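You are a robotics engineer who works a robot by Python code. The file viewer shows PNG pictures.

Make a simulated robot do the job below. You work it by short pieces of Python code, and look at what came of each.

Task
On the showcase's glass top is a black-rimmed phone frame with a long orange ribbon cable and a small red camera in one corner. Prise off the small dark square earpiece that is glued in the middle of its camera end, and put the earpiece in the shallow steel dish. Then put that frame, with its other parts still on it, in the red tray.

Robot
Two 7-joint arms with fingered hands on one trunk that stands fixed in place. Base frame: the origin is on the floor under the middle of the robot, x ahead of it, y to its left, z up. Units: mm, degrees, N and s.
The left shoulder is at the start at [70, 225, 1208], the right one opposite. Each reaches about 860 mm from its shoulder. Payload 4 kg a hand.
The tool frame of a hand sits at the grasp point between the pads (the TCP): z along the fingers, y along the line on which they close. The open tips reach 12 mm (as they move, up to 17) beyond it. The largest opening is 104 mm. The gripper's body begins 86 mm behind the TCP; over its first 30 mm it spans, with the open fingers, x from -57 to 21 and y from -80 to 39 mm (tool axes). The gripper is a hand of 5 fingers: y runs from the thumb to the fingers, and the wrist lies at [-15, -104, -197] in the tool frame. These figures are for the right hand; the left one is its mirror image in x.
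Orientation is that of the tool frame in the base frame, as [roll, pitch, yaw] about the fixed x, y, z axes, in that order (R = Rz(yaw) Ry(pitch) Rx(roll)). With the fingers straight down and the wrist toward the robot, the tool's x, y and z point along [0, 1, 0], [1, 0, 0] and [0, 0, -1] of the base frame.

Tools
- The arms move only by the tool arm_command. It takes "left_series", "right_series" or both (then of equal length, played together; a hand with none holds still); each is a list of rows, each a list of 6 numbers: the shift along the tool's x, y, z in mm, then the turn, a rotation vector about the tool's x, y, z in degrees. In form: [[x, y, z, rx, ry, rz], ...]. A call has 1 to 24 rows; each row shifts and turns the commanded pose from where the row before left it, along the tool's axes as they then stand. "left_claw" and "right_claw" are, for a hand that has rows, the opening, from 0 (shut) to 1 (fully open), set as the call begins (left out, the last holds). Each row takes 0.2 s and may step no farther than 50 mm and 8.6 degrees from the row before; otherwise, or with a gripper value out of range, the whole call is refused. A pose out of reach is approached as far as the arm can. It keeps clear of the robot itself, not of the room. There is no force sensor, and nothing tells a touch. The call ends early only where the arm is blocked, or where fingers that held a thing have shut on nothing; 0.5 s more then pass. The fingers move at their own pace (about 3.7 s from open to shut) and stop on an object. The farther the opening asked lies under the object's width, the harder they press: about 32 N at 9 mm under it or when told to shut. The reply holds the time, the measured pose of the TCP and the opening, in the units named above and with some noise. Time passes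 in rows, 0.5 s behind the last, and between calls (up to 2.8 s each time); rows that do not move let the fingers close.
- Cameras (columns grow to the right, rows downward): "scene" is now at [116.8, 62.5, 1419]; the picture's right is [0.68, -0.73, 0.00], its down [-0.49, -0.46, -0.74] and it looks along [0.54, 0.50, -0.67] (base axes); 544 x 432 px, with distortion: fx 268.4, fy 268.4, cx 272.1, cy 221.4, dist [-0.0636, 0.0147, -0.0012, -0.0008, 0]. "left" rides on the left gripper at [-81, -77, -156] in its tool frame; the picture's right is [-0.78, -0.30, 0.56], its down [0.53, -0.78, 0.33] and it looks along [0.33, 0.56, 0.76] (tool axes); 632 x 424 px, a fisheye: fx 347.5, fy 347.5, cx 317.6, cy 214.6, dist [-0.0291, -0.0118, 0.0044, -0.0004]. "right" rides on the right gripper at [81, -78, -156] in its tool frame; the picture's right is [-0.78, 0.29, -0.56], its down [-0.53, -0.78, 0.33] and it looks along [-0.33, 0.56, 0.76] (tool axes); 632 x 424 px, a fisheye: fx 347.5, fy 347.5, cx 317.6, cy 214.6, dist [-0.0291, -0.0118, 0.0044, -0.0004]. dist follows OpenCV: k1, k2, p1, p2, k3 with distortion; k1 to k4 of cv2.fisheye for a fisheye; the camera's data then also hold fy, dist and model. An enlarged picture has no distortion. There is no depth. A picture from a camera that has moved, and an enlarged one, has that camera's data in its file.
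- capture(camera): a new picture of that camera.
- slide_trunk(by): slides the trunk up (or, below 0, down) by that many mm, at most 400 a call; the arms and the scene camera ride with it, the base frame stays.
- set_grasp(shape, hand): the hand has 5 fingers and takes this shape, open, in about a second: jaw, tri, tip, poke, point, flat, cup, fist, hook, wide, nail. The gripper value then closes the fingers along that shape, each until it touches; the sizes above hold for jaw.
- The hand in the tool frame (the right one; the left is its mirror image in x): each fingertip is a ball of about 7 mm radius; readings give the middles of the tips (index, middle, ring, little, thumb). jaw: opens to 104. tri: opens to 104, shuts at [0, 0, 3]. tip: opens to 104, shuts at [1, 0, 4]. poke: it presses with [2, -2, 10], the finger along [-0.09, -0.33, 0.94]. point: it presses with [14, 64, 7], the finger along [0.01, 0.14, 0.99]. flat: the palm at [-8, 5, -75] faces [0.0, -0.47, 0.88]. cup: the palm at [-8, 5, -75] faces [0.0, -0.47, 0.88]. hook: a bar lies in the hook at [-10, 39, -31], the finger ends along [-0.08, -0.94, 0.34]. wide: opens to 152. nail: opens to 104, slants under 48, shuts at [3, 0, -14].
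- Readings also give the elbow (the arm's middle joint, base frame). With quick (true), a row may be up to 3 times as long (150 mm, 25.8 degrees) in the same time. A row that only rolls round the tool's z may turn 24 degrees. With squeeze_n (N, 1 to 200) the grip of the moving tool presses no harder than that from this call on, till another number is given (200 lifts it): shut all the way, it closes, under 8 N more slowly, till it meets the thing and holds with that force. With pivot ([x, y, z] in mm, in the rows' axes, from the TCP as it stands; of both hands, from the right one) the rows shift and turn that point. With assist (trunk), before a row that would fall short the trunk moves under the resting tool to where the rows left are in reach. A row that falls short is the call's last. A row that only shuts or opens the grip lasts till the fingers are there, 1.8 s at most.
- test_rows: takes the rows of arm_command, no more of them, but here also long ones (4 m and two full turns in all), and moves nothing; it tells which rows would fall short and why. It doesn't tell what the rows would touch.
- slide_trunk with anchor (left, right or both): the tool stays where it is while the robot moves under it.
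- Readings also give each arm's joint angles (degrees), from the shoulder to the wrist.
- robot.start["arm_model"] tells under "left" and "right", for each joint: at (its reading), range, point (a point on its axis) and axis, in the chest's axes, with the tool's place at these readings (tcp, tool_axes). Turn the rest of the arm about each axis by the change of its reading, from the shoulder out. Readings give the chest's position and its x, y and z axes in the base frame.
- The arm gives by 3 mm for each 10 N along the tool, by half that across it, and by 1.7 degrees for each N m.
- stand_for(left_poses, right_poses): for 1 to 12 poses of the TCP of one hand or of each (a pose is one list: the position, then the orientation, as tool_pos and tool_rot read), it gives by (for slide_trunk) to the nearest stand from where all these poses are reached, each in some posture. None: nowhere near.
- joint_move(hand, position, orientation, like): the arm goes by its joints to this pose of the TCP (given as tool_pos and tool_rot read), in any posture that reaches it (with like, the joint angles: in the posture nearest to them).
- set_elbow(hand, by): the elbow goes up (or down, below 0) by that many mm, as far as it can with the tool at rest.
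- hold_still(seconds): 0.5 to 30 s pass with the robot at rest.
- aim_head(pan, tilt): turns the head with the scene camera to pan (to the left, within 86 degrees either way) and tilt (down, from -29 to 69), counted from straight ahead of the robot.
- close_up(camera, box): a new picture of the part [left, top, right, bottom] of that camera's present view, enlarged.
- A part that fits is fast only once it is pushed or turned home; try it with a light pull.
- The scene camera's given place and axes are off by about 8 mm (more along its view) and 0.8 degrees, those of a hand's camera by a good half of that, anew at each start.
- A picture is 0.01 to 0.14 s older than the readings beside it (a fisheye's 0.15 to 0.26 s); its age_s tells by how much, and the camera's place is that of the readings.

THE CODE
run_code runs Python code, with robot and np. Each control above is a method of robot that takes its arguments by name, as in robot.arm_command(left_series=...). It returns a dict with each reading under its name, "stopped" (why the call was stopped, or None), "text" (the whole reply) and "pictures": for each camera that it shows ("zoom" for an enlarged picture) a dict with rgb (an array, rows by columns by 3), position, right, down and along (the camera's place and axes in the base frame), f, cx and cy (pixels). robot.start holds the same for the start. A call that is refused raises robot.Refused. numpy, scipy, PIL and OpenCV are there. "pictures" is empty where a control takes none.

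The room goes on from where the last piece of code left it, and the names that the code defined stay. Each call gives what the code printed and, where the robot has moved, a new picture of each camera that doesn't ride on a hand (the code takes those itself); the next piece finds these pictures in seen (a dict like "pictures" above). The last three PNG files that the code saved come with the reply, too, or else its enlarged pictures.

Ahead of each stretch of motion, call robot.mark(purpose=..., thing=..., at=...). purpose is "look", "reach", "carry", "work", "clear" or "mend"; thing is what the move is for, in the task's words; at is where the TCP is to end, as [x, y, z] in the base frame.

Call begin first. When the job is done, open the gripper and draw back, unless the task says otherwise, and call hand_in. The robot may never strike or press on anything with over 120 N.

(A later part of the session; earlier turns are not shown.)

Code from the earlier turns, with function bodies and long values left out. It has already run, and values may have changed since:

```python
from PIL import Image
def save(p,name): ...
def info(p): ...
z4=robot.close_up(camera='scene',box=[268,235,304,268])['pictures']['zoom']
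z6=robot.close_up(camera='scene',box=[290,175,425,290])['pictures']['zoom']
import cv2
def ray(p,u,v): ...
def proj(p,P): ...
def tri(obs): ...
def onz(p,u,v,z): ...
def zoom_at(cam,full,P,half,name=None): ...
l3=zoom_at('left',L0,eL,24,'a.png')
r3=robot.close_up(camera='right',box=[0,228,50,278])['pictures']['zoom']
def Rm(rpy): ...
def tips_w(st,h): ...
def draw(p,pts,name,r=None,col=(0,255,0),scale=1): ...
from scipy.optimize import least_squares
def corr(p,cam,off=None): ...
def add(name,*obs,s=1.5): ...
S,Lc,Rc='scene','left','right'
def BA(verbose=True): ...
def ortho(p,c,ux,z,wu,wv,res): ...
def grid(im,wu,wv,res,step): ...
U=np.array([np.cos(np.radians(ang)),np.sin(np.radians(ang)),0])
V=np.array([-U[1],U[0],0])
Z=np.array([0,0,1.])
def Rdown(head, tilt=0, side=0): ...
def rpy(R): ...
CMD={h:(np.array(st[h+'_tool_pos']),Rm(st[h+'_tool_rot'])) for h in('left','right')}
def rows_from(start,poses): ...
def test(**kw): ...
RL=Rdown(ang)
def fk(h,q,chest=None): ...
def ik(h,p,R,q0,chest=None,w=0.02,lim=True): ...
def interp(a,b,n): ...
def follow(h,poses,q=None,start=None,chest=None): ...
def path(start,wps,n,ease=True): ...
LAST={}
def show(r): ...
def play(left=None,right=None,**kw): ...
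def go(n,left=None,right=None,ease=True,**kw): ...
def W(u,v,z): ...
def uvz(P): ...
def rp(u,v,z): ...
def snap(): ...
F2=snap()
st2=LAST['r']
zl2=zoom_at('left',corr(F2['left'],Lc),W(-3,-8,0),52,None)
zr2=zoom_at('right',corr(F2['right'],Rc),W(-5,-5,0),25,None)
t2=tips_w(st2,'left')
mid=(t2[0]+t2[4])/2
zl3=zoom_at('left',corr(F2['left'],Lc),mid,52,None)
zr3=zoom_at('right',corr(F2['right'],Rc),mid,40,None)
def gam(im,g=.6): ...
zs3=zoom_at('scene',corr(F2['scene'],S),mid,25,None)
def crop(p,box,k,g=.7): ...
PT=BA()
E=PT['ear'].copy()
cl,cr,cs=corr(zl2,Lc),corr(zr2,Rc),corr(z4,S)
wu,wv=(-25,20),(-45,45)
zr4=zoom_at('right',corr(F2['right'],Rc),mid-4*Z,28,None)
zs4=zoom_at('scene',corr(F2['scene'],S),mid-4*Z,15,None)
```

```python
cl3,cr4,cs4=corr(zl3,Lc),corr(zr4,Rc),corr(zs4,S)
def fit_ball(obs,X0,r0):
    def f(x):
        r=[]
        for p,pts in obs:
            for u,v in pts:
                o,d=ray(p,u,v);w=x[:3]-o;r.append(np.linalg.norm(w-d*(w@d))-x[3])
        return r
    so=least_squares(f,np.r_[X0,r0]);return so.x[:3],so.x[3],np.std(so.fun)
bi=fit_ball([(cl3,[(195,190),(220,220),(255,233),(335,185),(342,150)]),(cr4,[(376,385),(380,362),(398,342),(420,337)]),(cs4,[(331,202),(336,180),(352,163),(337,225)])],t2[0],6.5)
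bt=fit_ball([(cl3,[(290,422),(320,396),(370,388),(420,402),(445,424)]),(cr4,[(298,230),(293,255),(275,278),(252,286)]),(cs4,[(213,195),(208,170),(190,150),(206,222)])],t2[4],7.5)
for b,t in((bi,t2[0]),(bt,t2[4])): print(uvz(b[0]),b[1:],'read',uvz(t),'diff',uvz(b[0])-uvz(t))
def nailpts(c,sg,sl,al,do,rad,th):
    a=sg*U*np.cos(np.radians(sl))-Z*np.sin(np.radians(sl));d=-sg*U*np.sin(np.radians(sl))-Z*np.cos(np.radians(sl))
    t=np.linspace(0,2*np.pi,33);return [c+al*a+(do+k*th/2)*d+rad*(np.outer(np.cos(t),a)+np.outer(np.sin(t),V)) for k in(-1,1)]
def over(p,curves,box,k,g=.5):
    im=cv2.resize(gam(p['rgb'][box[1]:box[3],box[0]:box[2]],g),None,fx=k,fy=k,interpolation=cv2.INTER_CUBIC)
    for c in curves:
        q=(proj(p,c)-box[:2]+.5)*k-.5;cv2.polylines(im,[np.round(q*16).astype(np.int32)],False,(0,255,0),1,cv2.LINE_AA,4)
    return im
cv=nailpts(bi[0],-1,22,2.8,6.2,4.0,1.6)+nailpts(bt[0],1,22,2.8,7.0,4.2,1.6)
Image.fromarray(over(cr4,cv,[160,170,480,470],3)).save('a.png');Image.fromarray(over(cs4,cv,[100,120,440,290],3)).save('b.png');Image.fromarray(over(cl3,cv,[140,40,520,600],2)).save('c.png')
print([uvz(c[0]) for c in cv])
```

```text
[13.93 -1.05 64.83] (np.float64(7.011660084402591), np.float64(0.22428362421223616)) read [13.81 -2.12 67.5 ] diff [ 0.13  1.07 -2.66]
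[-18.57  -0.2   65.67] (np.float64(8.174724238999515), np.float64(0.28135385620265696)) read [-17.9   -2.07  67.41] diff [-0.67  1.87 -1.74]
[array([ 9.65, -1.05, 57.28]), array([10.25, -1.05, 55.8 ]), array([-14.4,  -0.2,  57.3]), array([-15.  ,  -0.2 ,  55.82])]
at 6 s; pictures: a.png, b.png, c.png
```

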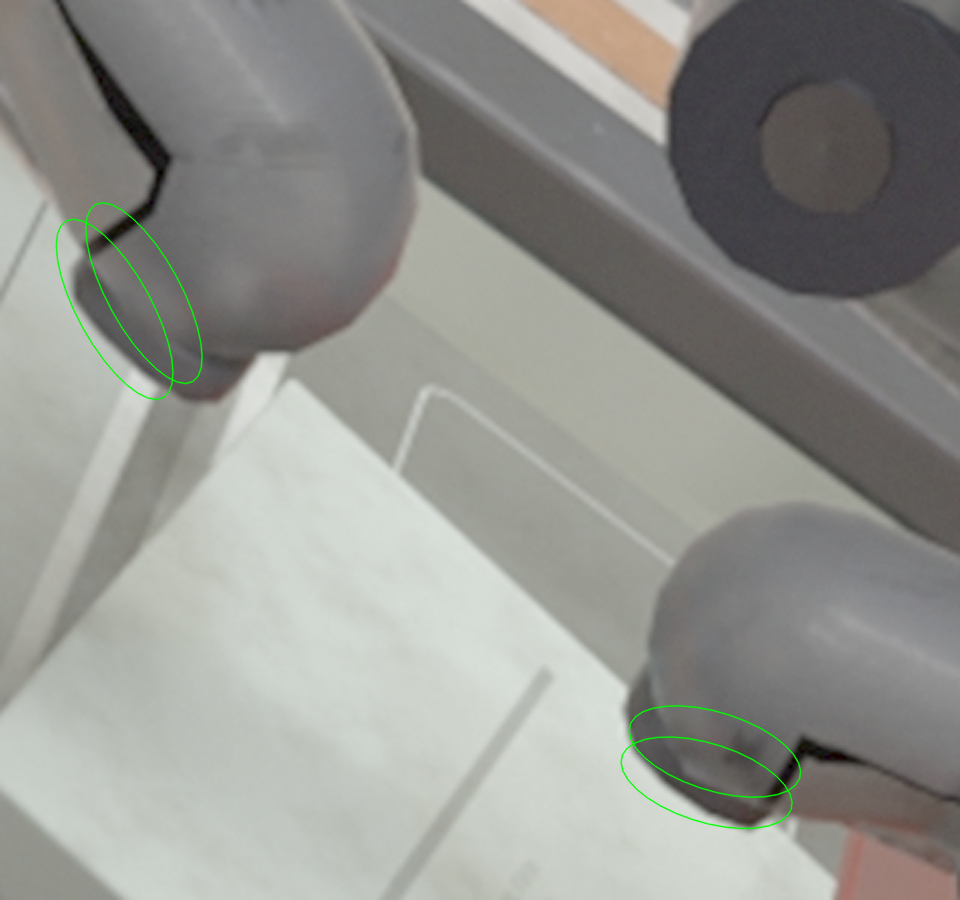

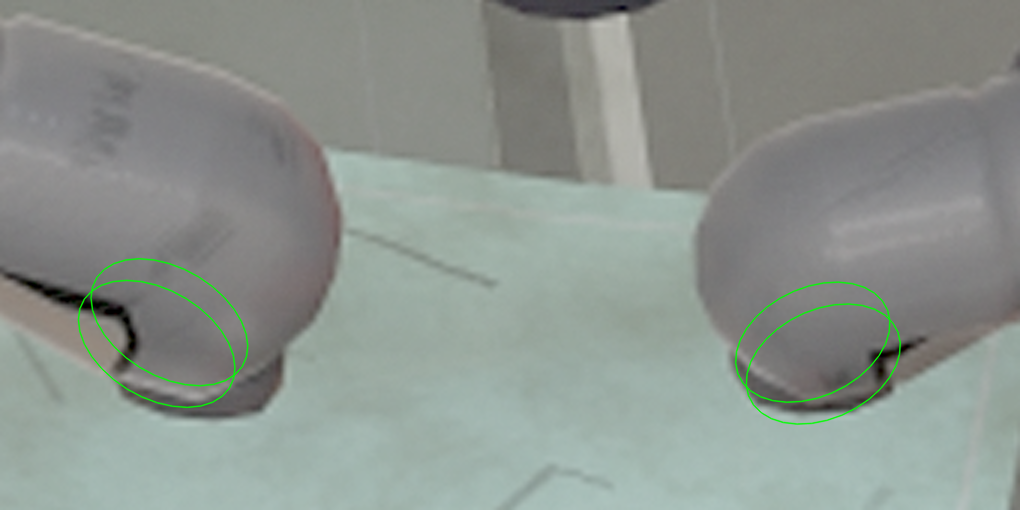

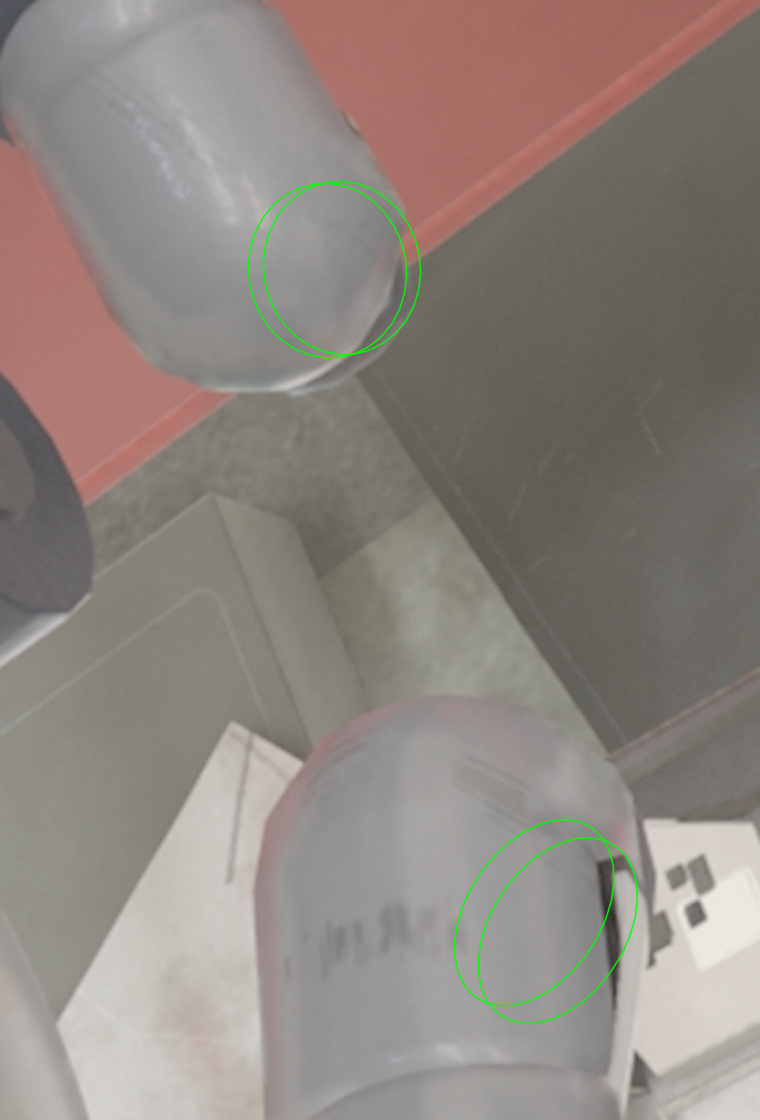

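```python
print(uvz(CMD['left'][0]))
ballR=np.array(st2['right_fingertips'][0])
robot.mark(purpose='reach',thing='earpiece',at=[float(x) for x in W(-.6,2.3,2)])
r=go(8,left=[(W(-.6,2.3,2.0),RL)],right=[rp(-5,-75,48)],left_claw=9/104)
st3=r;F3=snap();t3=tips_w(r,'left');print(uvz(t3[0]),uvz(t3[4]),uvz(tips_w(r,'right')[0]))
def look3(F,P,hl=52,hr=30,hs=15,g=.6):
    a=zoom_at('left',corr(F['left'],Lc),P,hl);b=zoom_at('right',corr(F['right'],Rc),P,hr);c=zoom_at('scene',corr(F['scene'],S),P,hs)
    for p,n in((a,'a.png'),(b,'b.png'),(c,'c.png')):
        h,w=p['rgb'].shape[:2];Image.fromarray(crop(p,[40,40,w-40,h-40],2,g)).save(n)
    return corr(a,Lc),corr(b,Rc),corr(c,S)
A3=look3(F3,W(0,0,7))
```

```text
[-2.21  1.77 52.15]
stopped: None t 8.2
left [453.9 321.4 959.3] [-179.8, 0.0, 41.8] w 8.3 err [0.92 0.3  1.45] rot err [ 0.2 -0.  -0.3] 
   q [37.1, 81.5, -42.3, 115.3, 94.8, -53.7, -22.0] 
   tips [[-3.8, 11.5, -14.5], [8.8, -3.5, -46.7], [24.8, -6.8, -54.8], [36.8, -7.6, -61.7], [-2.5, -11.8, -14.7]]
right [357.8 224.7 983.2] [160.0, 0.0, 132.9] w 96.0 err [-0.71  0.82  0.02] rot err [-0.   -0.03  0.09] 
   q [85.7, -6.3, -101.4, 115.2, -156.5, 76.9, -88.7] 
   tips [[13.1, 61.8, 0.5], [-10.1, -7.6, -57.3], [-24.7, -9.1, -62.3], [-37.5, -9.5, -67.2], [17.5, 30.4, -26.6]]
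chest [0.4, 1.6, 1208.2]
["left joints allow a turn about the tool's z of: [170.0, -160.0]", "right joints allow a turn about the tool's z of: [50.0, -70.0]"]
[11.36 -0.55 17.91] [-11.95   0.62  18.19] [ -5.98 -74.96  48.02]
at 8 s; pictures: scene, a.png, b.png, c.png
```

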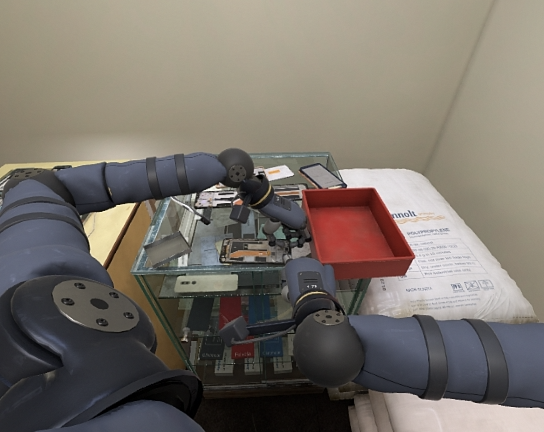

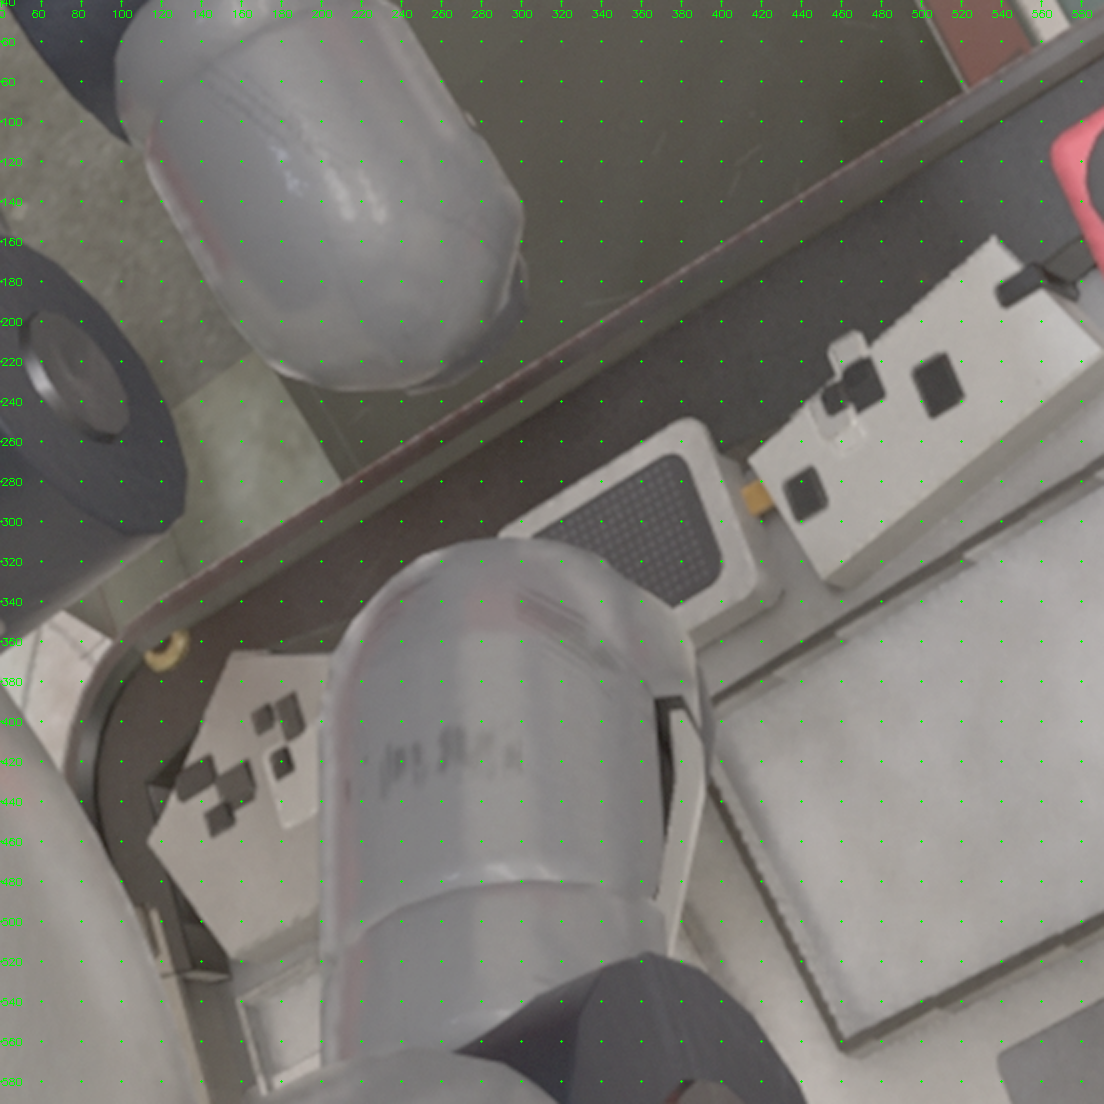

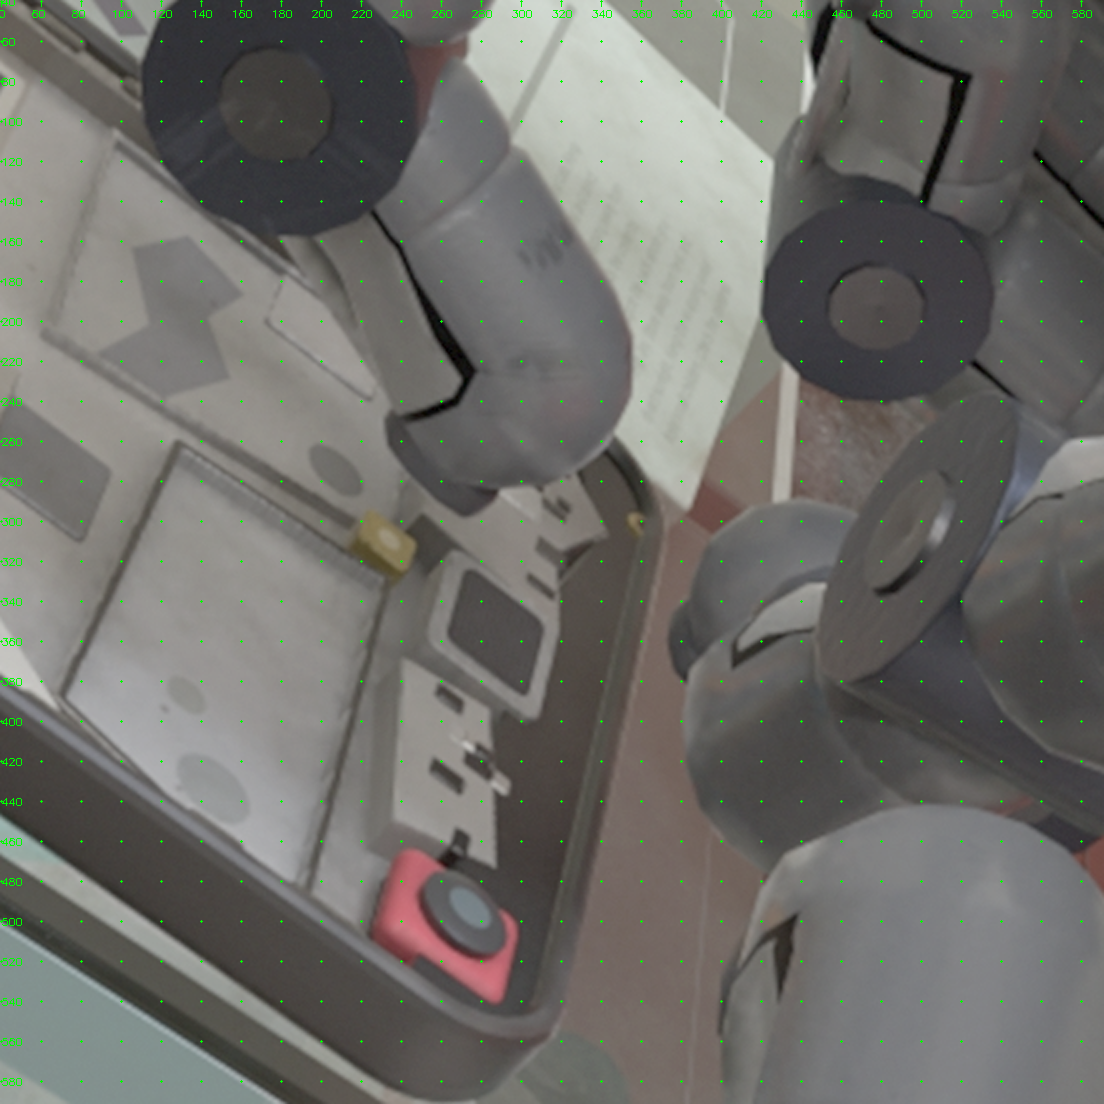

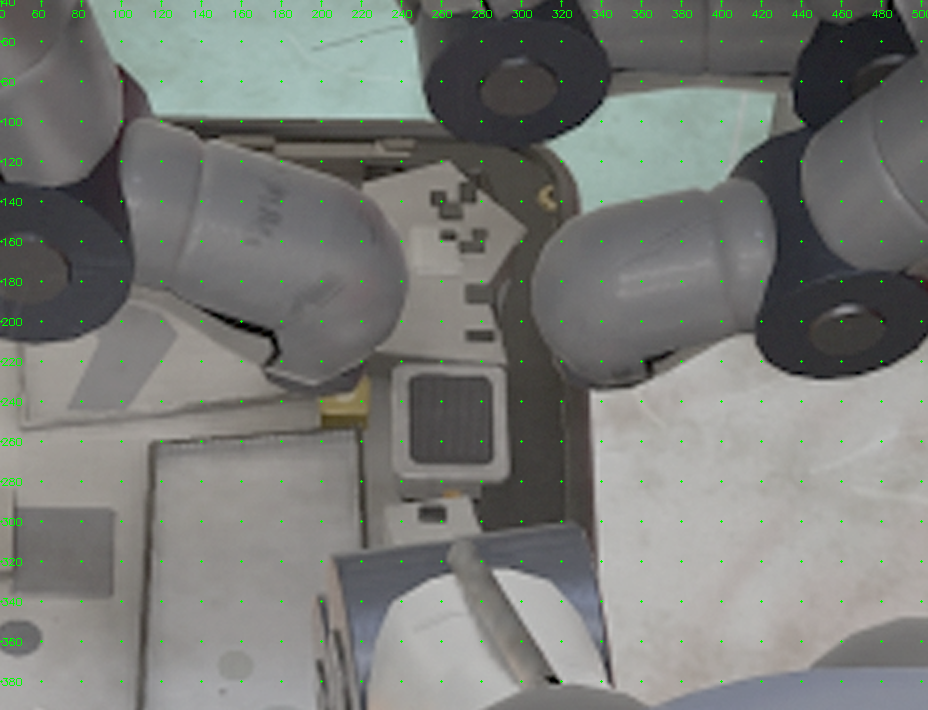

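```python
z6b=robot.close_up(camera='scene',box=[290,175,425,290])['pictures']['zoom']
Image.fromarray(np.hstack([z6['rgb'],z6b['rgb']])).save('a.png')
zz=robot.close_up(camera='scene',box=[265,180,335,260])['pictures']['zoom'];Image.fromarray(crop(zz,[0,0,544,435],2,.7)).save('b.png')
Image.fromarray(np.hstack([F3['left']['rgb'],F3['right']['rgb']])).save('c.png')
for n in('tFL','tBL','tFR','tBR'):print(n,uvz(PT[n]))
```

```text
tFL [ 57.73 -80.96  52.67]
tBL [ 42.86 157.92  52.4 ]
tFR [245.15 -69.77  53.53]
tBR [232.42 168.45  52.53]
at 8 s; pictures: a.png, b.png, c.png
```

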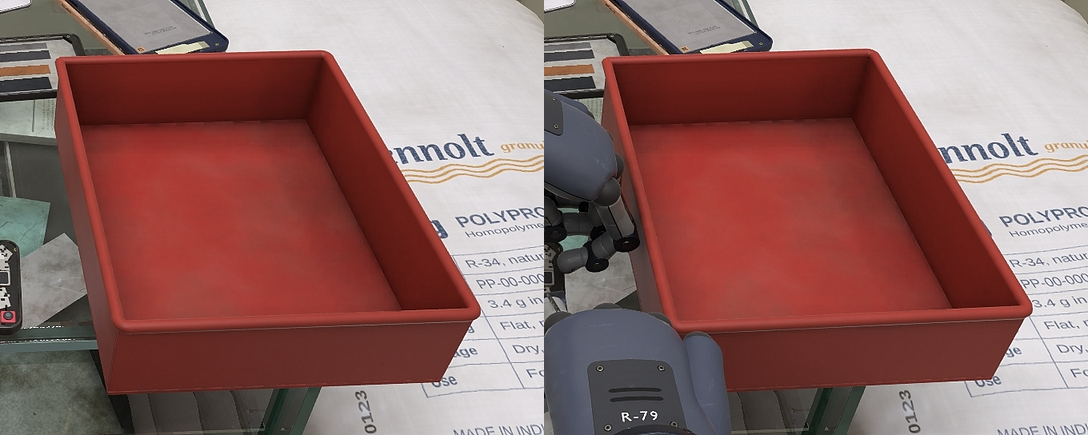

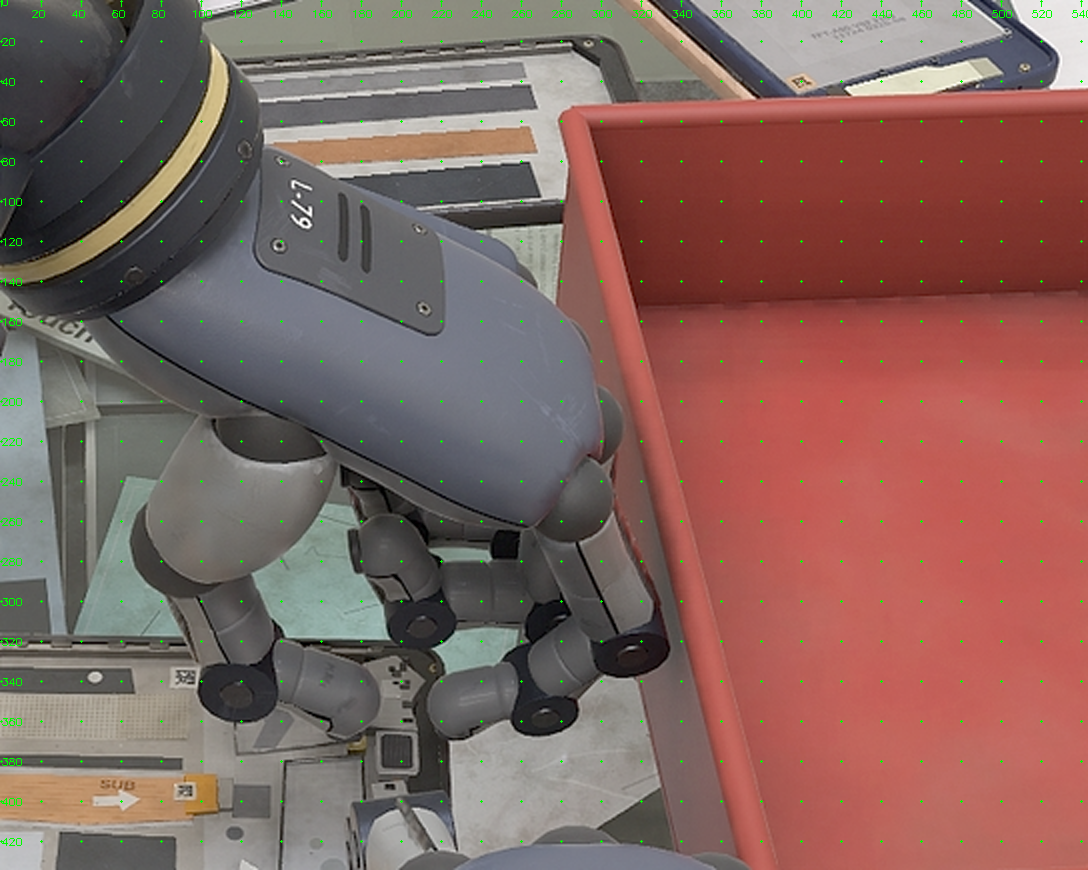

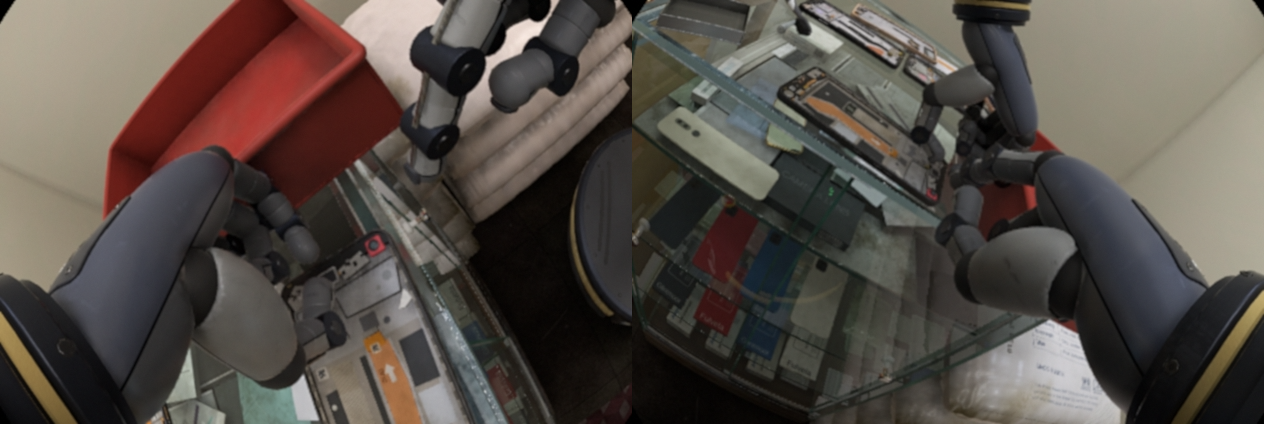

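```python
a,b,c=A3
bi=fit_ball([(a,[(160,207),(185,227),(225,234),(290,190),(300,150)]),(b,[(385,335),(392,312),(410,295),(435,289)]),(c,[(305,188),(309,168),(325,150),(310,208)])],t3[0],6.5)
bt=fit_ball([(a,[(215,352),(245,320),(290,308),(340,318),(375,345)]),(b,[(356,220),(352,245),(335,268),(310,281)]),(c,[(243,175),(238,153),(220,134),(236,200)])],t3[4],7.5)
for bb,t in((bi,t3[0]),(bt,t3[4])): print(uvz(bb[0]),bb[1:],'read',uvz(t),'diff',uvz(bb[0])-uvz(t))
for n,o in {'chip':[(a,442,286),(b,264,389),(c,255.5,296.5)],'c1':[(a,419,333),(b,252,361),(c,237,279)],'c2':[(a,387,248),(b,306,398),(c,292,279)],'screw':[(a,122,362),(b,358,301),(c,313,138)]}.items():
    X,e=tri(o);print(n,uvz(X),e)
print(uvz(onz(corr(z6b,S),669-544,323,PT['tFL'][2]))-uvz(onz(corr(z6,S),119,324,PT['tFL'][2])))
```

```text
[12.91 -0.54 15.37] (np.float64(7.022030591817283), np.float64(0.2776401072574098)) read [11.36 -0.55 17.91] diff [ 1.55  0.01 -2.54]
[-11.68  -0.43  16.84] (np.float64(7.811050077081863), np.float64(0.3215612222808439)) read [-11.95   0.62  18.19] diff [ 0.27 -1.06 -1.35]
chip [-1.75 -9.33 -0.1 ] [0.3, 0.4, 0.4]
c1 [-4.49 -5.66 -0.04] [0.3, 0.5, 0.5]
c2 [ 4.02 -5.89  0.39] [0.3, 0.4, 0.5]
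screw [ 8.64 25.29 -0.15] [0.3, 0.2, 0.4]
[3.23 0.57 0.  ]
at 8 s; pictures: none, as the robot has not moved
```

```python
robot.mark(purpose='reach',thing='phone frame',at=[float(x) for x in rp(-41,-22,1)[0]])
P=path(CMD['right'],[rp(-33,-35,25),rp(-41,-22.5,10)],7)
P+=[rp(-41,-22.5,7),rp(-41,-22.4,4.5),rp(-41,-22.2,2.5),rp(-41,-22,0.5)]
r=play(right=P)
st4=r;F4=snap();print(uvz(tips_w(r,'right')))
zl=zoom_at('left',corr(F4['left'],Lc),W(-18,-12,5),85,'a.png')
Image.fromarray(np.hstack([F4['left']['rgb'],F4['right']['rgb']])).save('b.png')
c=zoom_at('scene',corr(F4['scene'],S),W(0,0,7),15);Image.fromarray(crop(c,[40,40,504,395],2,.6)).save('c.png')
```

```text
stopped: None t 10.8
left [453.9 321.1 959.7] [-179.8, 0.0, 41.8] w 8.3 err [ 0.92 -0.    1.85] rot err [ 0.2 -0.  -0.3] 
   q [37.1, 81.5, -42.3, 115.2, 94.7, -53.6, -22.0] 
   tips [[-3.8, 11.5, -14.5], [8.8, -3.5, -46.7], [24.8, -6.8, -54.8], [36.8, -7.6, -61.7], [-2.5, -11.8, -14.7]]
right [373.5 286.9 936.4] [159.8, -0.1, 132.8] w 0.0 err [-0.85  0.94  0.72] rot err [-0.2   0.03  0.22] 
   q [72.3, -13.7, -100.2, 98.1, -164.4, 72.3, -97.8] 
   tips [[13.2, 62.6, 0.0], [-10.1, -7.6, -57.3], [-24.7, -9.1, -62.3], [-37.5, -9.5, -67.2], [17.5, 30.4, -26.6]]
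chest [0.2, 1.1, 1208.7]
["right joints allow a turn about the tool's z of: [20.0, -60.0]"]
[[ -42.14  -21.45    2.19]
 [ -16.85 -106.57   31.68]
 [  -2.17 -109.37   35.83]
 [  10.68 -111.15   40.27]
 [ -45.52  -60.95   16.04]]
at 11 s; pictures: scene, a.png, b.png, c.png
```

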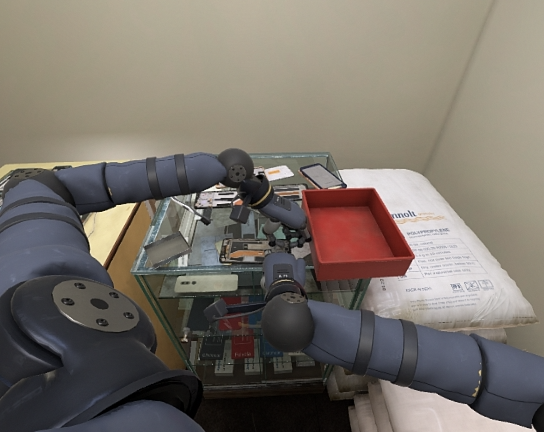

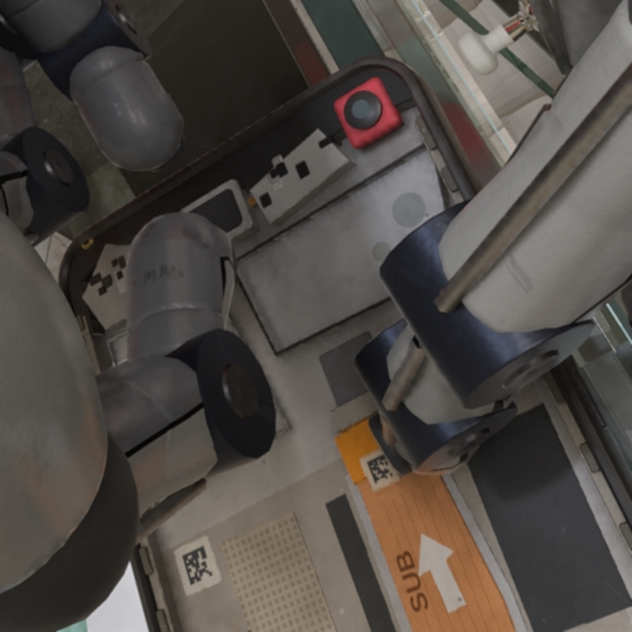

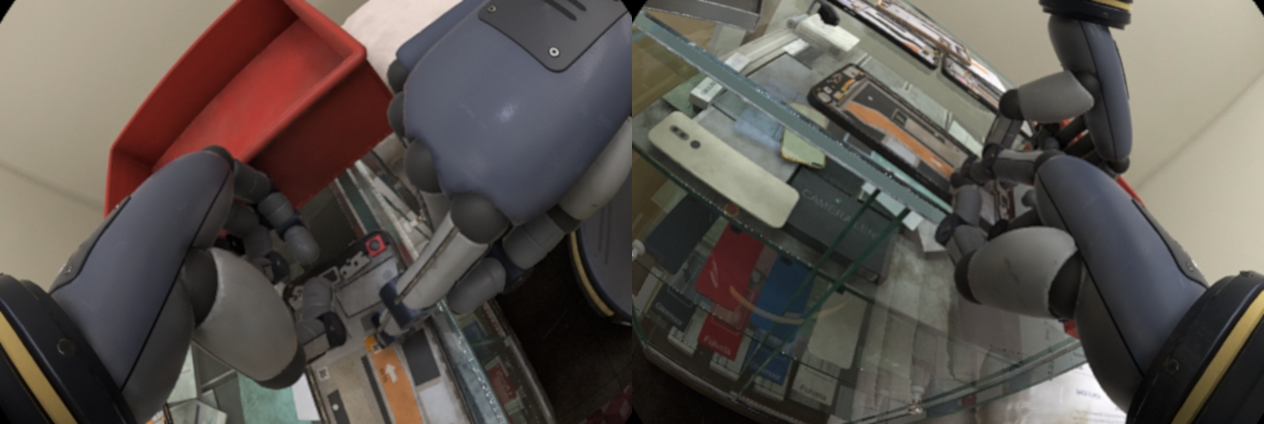

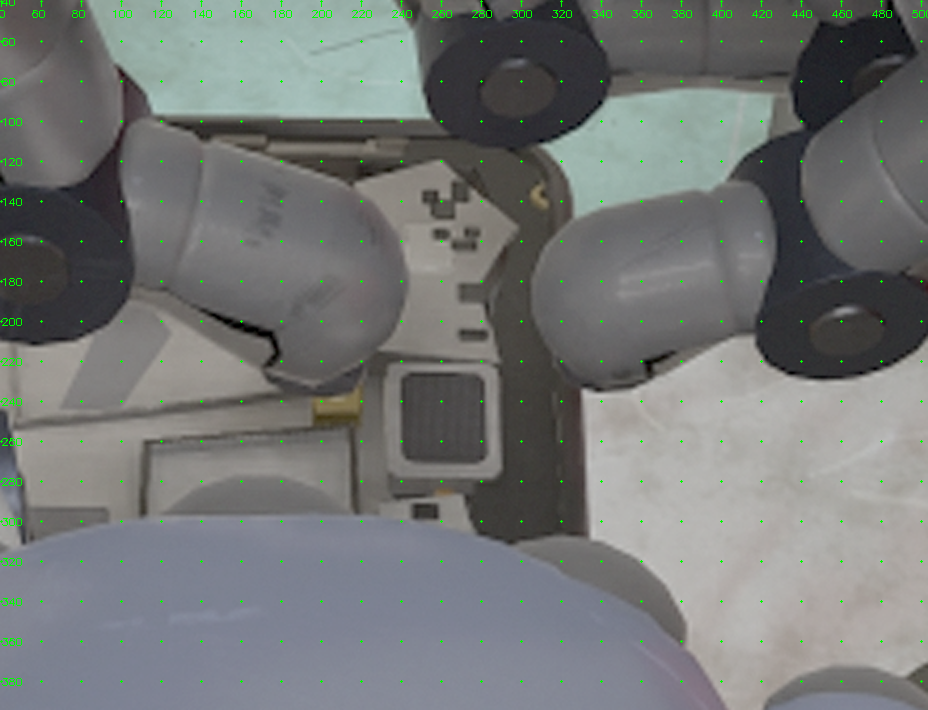

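```python
robot.mark(purpose='reach',thing='earpiece',at=[float(x) for x in W(-2,2.5,-9.5)])
def rp2(u,v,z,ti): 
    R=Rdown(43,ti);return (W(u,v,z)-R@ballR,R)
Lp=[(W(u,2.5,z),RL) for u,z in((-1.4,0.5),(-2,-2),(-2,-4.5),(-2,-6.5),(-2,-8.2),(-2,-9.5))]
Rp=[rp2(-41,-22+.05*i,0.5-.7*i,20-.33*i) for i in range(1,7)]
r=play(left=Lp,right=Rp)
st5=r;F5=snap();print(uvz(tips_w(r,'right'))[0],uvz(tips_w(r,'left'))[[0,4]])
def look2(F,P):
    a=zoom_at('left',corr(F['left'],Lc),P,52);Image.fromarray(crop(a,[100,100,532,532],2,.6)).save('a.png')
    c=zoom_at('scene',corr(F['scene'],S),P,15);Image.fromarray(crop(c,[40,40,504,395],2,.6)).save('c.png');return corr(a,Lc),corr(c,S)
A5=look2(F5,W(0,0,7))
print(np.array(F5['left']['position'])-F4['left']['position'])
```

```text
stopped: None t 12.5
left [454.  321.9 950.3] [179.9, -0.1, 41.7] w 9.9 err [ 1.8  -0.39  3.95] rot err [-0.1  0.1 -0.2] 
   q [35.9, 81.7, -42.8, 114.7, 94.8, -52.0, -23.1] 
   tips [[-4.3, 10.4, -15.3], [8.8, -3.5, -46.7], [24.8, -6.8, -54.8], [36.8, -7.6, -61.7], [-3.3, -12.5, -15.4]]
right [373.4 287.  937.7] [161.1, -0.3, 132.9] w 0.0 err [-0.67  1.31  4.19] rot err [-0.88  0.25  0.19] 
   q [69.4, -13.4, -97.3, 97.6, -164.0, 73.0, -102.2] 
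   tips [[14.1, 64.0, -0.8], [-10.1, -7.6, -57.3], [-24.7, -9.1, -62.3], [-37.5, -9.5, -67.2], [17.5, 30.4, -26.6]]
chest [-1.1, -0.7, 1207.1]
["left joints allow a turn about the tool's z of: [170.0, -160.0]", "right joints allow a turn about the tool's z of: [20.0, -60.0]"]
[-43.24 -19.97   3.41] [[  9.87  -0.7    9.76]
 [-13.03   0.22   9.82]]
[ -0.7   1.3 -10.8]
at 12 s; pictures: scene, a.png, c.png
```

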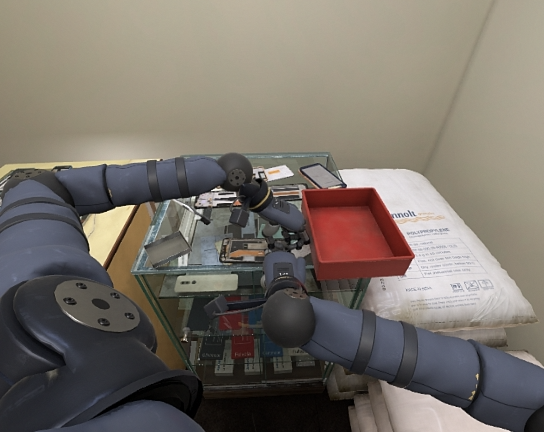

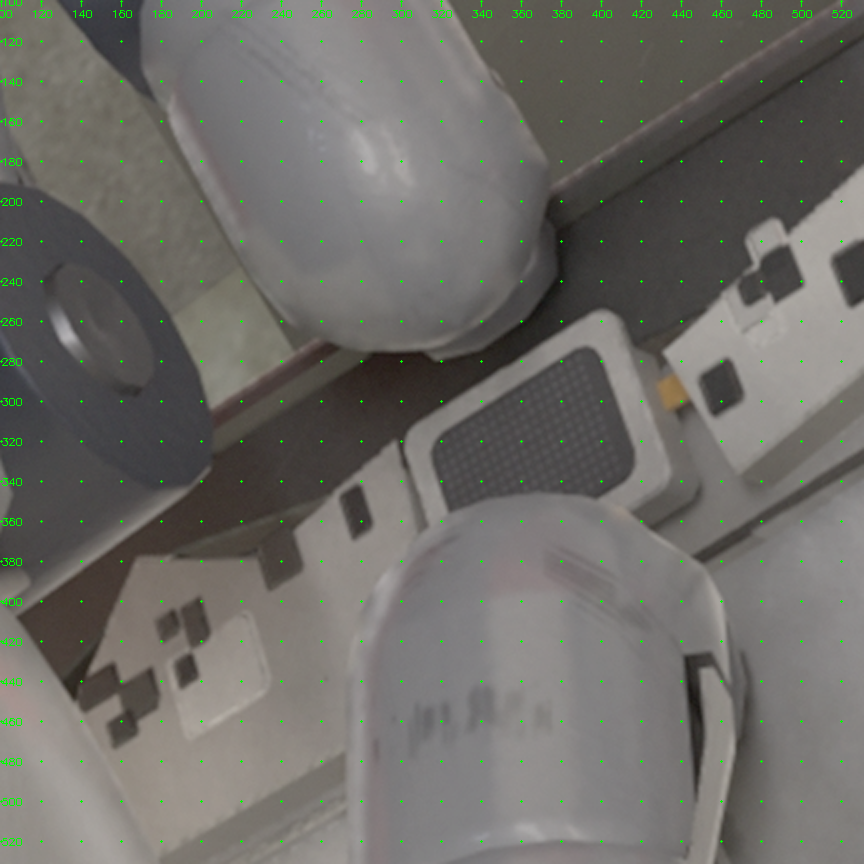

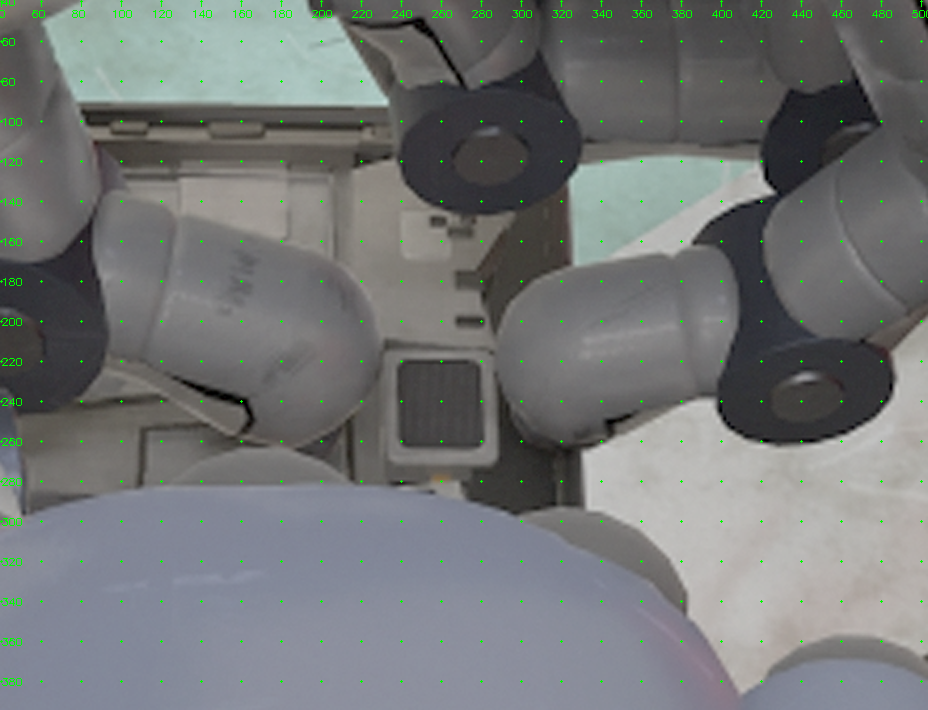

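```python
robot.mark(purpose='work',thing='earpiece',at=[float(x) for x in CMD['left'][0]])
r=play(left=[CMD['left']]*2,left_claw=0,squeeze_n=15)
st6=r;F6=snap();print(uvz(tips_w(r,'right'))[0],uvz(tips_w(r,'left'))[[0,4]])
A6=look2(F6,W(0,0,7))
print(np.array(F6['left']['position'])-F5['left']['position'])
```

```text
stopped: None t 13.8
left [452.6 321.2 948.9] [180.0, -0.1, 41.7] w 0.1 err [ 0.4  -1.09  2.55] rot err [ 0.   0.1 -0.2] 
   q [35.9, 81.7, -42.8, 114.8, 94.7, -51.9, -23.0] 
   tips [[-4.9, 3.8, -14.9], [7.4, -3.9, -50.7], [25.0, -6.9, -58.4], [36.4, -8.1, -64.7], [-2.7, -7.6, -16.0]]
right [372.2 288.1 937. ] [161.0, -0.1, 133.0] w 0.0 err [-1.87  2.41  3.49] rot err [-0.98  0.09  0.03] 
   q [69.4, -13.3, -97.3, 97.7, -164.1, 73.0, -102.1] 
   tips [[13.2, 63.3, 0.3], [-10.1, -7.6, -57.3], [-24.7, -9.1, -62.3], [-37.5, -9.5, -67.2], [17.5, 30.4, -26.6]]
chest [-1.2, -0.6, 1207.0]
["left joints allow a turn about the tool's z of: [170.0, -160.0]"]
[-44.14 -20.48   1.5 ] [[ 2.89 -2.83  7.94]
 [-8.51 -0.67  9.04]]
[-0.8  1.5 -0.8]
at 14 s; pictures: scene, a.png, c.png
```

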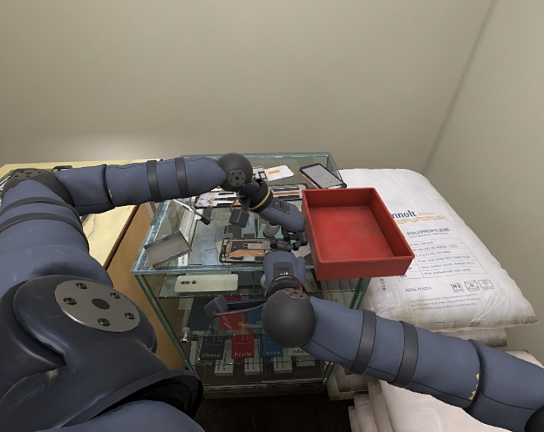

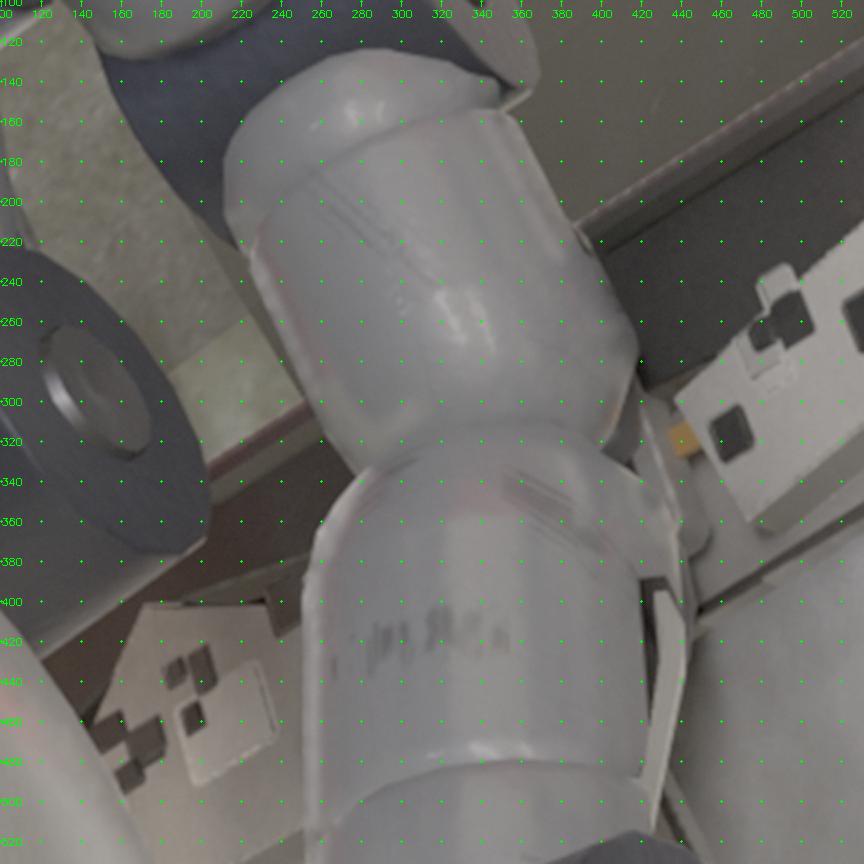

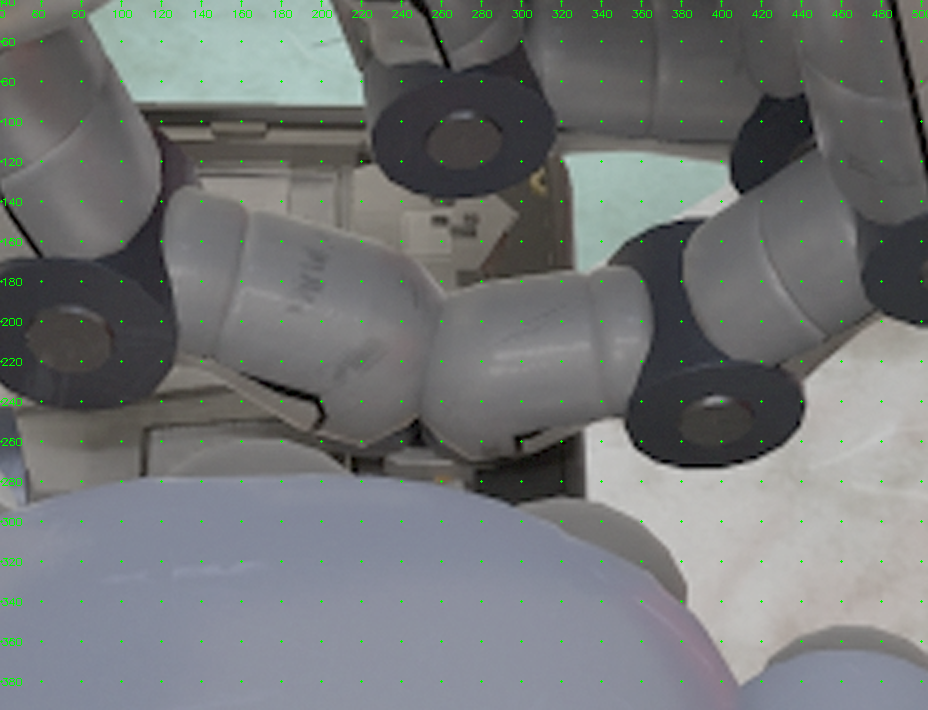

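```python
FEAT={'chip':W(-1.72,-9.36,-.71),'chip2':W(-.57,-17.22,-.56),'bF1':W(-5.51,-8.58,-.77),'bF2':W(1.2,-7.41,-.62),'screw':PT['screw']}
X,e=tri([(cl,88,366),(cr,392,245.5),(corr(r3,Rc),216,180)]);print(uvz(X),e);FEAT['small']=X
def pnp_t(p,obs):
    def f(t):
        q=dict(p);q['position']=p['position']+t
        return np.concatenate([proj(q,FEAT[n])[0]-uv for n,uv in obs.items()])
    so=least_squares(f,np.zeros(3));q=dict(p);q['position']=p['position']+so.x
    print('cam',uvz(q['position']),'shift',so.x@np.c_[U,V,Z],'res',np.std(so.fun));return q
q3=pnp_t(A3[0],{'chip':(442,286),'chip2':(508,232),'bF1':(450,330),'bF2':(413,269),'small':(180,420.5),'screw':(122,362)})
q5=pnp_t(A5[0],{'chip':(460,293),'bF1':(468,337),'bF2':(431,275.5),'small':(192.5,433.5)})
q6=pnp_t(A6[0],{'chip':(465,316),'bF1':(474,360),'bF2':(436,298),'small':(196,458)})
for s_,n in((st3,3),(st5,5),(st6,6)):print(n,uvz(s_['left_tool_pos']))
def shift_scene(p,uv):
    q=dict(p);d=np.array(uv)-proj(p,E)[0];q['cx']=p['cx']+d[0];q['cy']=p['cy']+d[1];return q
s3=shift_scene(A3[2],(264.5,249));s5=shift_scene(A5[1],(259.5,241));s6=shift_scene(A6[1],(259.5,241))
for nm,o in {'i3':[(q3,[(160,207),(185,227),(225,234),(290,190),(300,150)]),(s3,[(305,188),(309,168),(325,150),(310,208)])],
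 't3':[(q3,[(215,352),(245,320),(290,308),(340,318),(375,345)]),(s3,[(243,175),(238,153),(220,134),(236,200)])],
 'i5':[(q5,[(236,248),(260,267),(300,274),(364,230),(373,190)]),(s5,[(286,218),(290,198),(306,180),(291,238)])],
 't5':[(q5,[(288,390),(318,358),(363,346),(413,356),(450,383)]),(s5,[(229,212),(224,190),(206,171),(222,237)])]}.items():
    bb=fit_ball(o,E+10*Z+(10 if nm[0]=='i' else -10)*U,7);print(nm,uvz(bb[0]),bb[1:])
zr=zoom_at('right',corr(F6['right'],Rc),W(-20,-10,3),45);Image.fromarray(crop(zr,[40,40,592,592],2,.5)).save('b.png')
zl=zoom_at('left',corr(F6['left'],Lc),W(-18,-12,5),85,'a.png')
Image.fromarray(crop(A6[0],[360,250,500,430],6,.6)).save('c.png')
```

```text
[ 0.35 20.54 -0.82] [0.2, 0.2, 0.1]
cam [-71.91 -74.25 151.88] shift [ 1.15  0.56 -2.54] res 0.7379063578729955
cam [-73.41 -74.71 143.09] shift [ 0.99  0.11 -0.85] res 0.5276821781821242
cam [-73.21 -74.46 142.31] shift [ 2.85 -0.04 -0.82] res 0.43544936773978066
3 [-0.21  3.19  3.45]
5 [-0.52  3.59 -5.55]
6 [-0.92  2.08 -6.95]
i3 [12.75 -1.18 15.4 ] (np.float64(7.09019860415013), np.float64(0.060832492481742564))
t3 [-12.71  -0.51  16.46] (np.float64(8.596458530926775), np.float64(0.2024393586233727))
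i5 [10.66 -1.61  7.4 ] (np.float64(6.848663089095554), np.float64(0.03228185486115529))
t5 [-13.07  -0.94   7.45] (np.float64(7.931684155737752), np.float64(0.09494475440518574))
at 14 s; pictures: b.png, a.png, c.png
```

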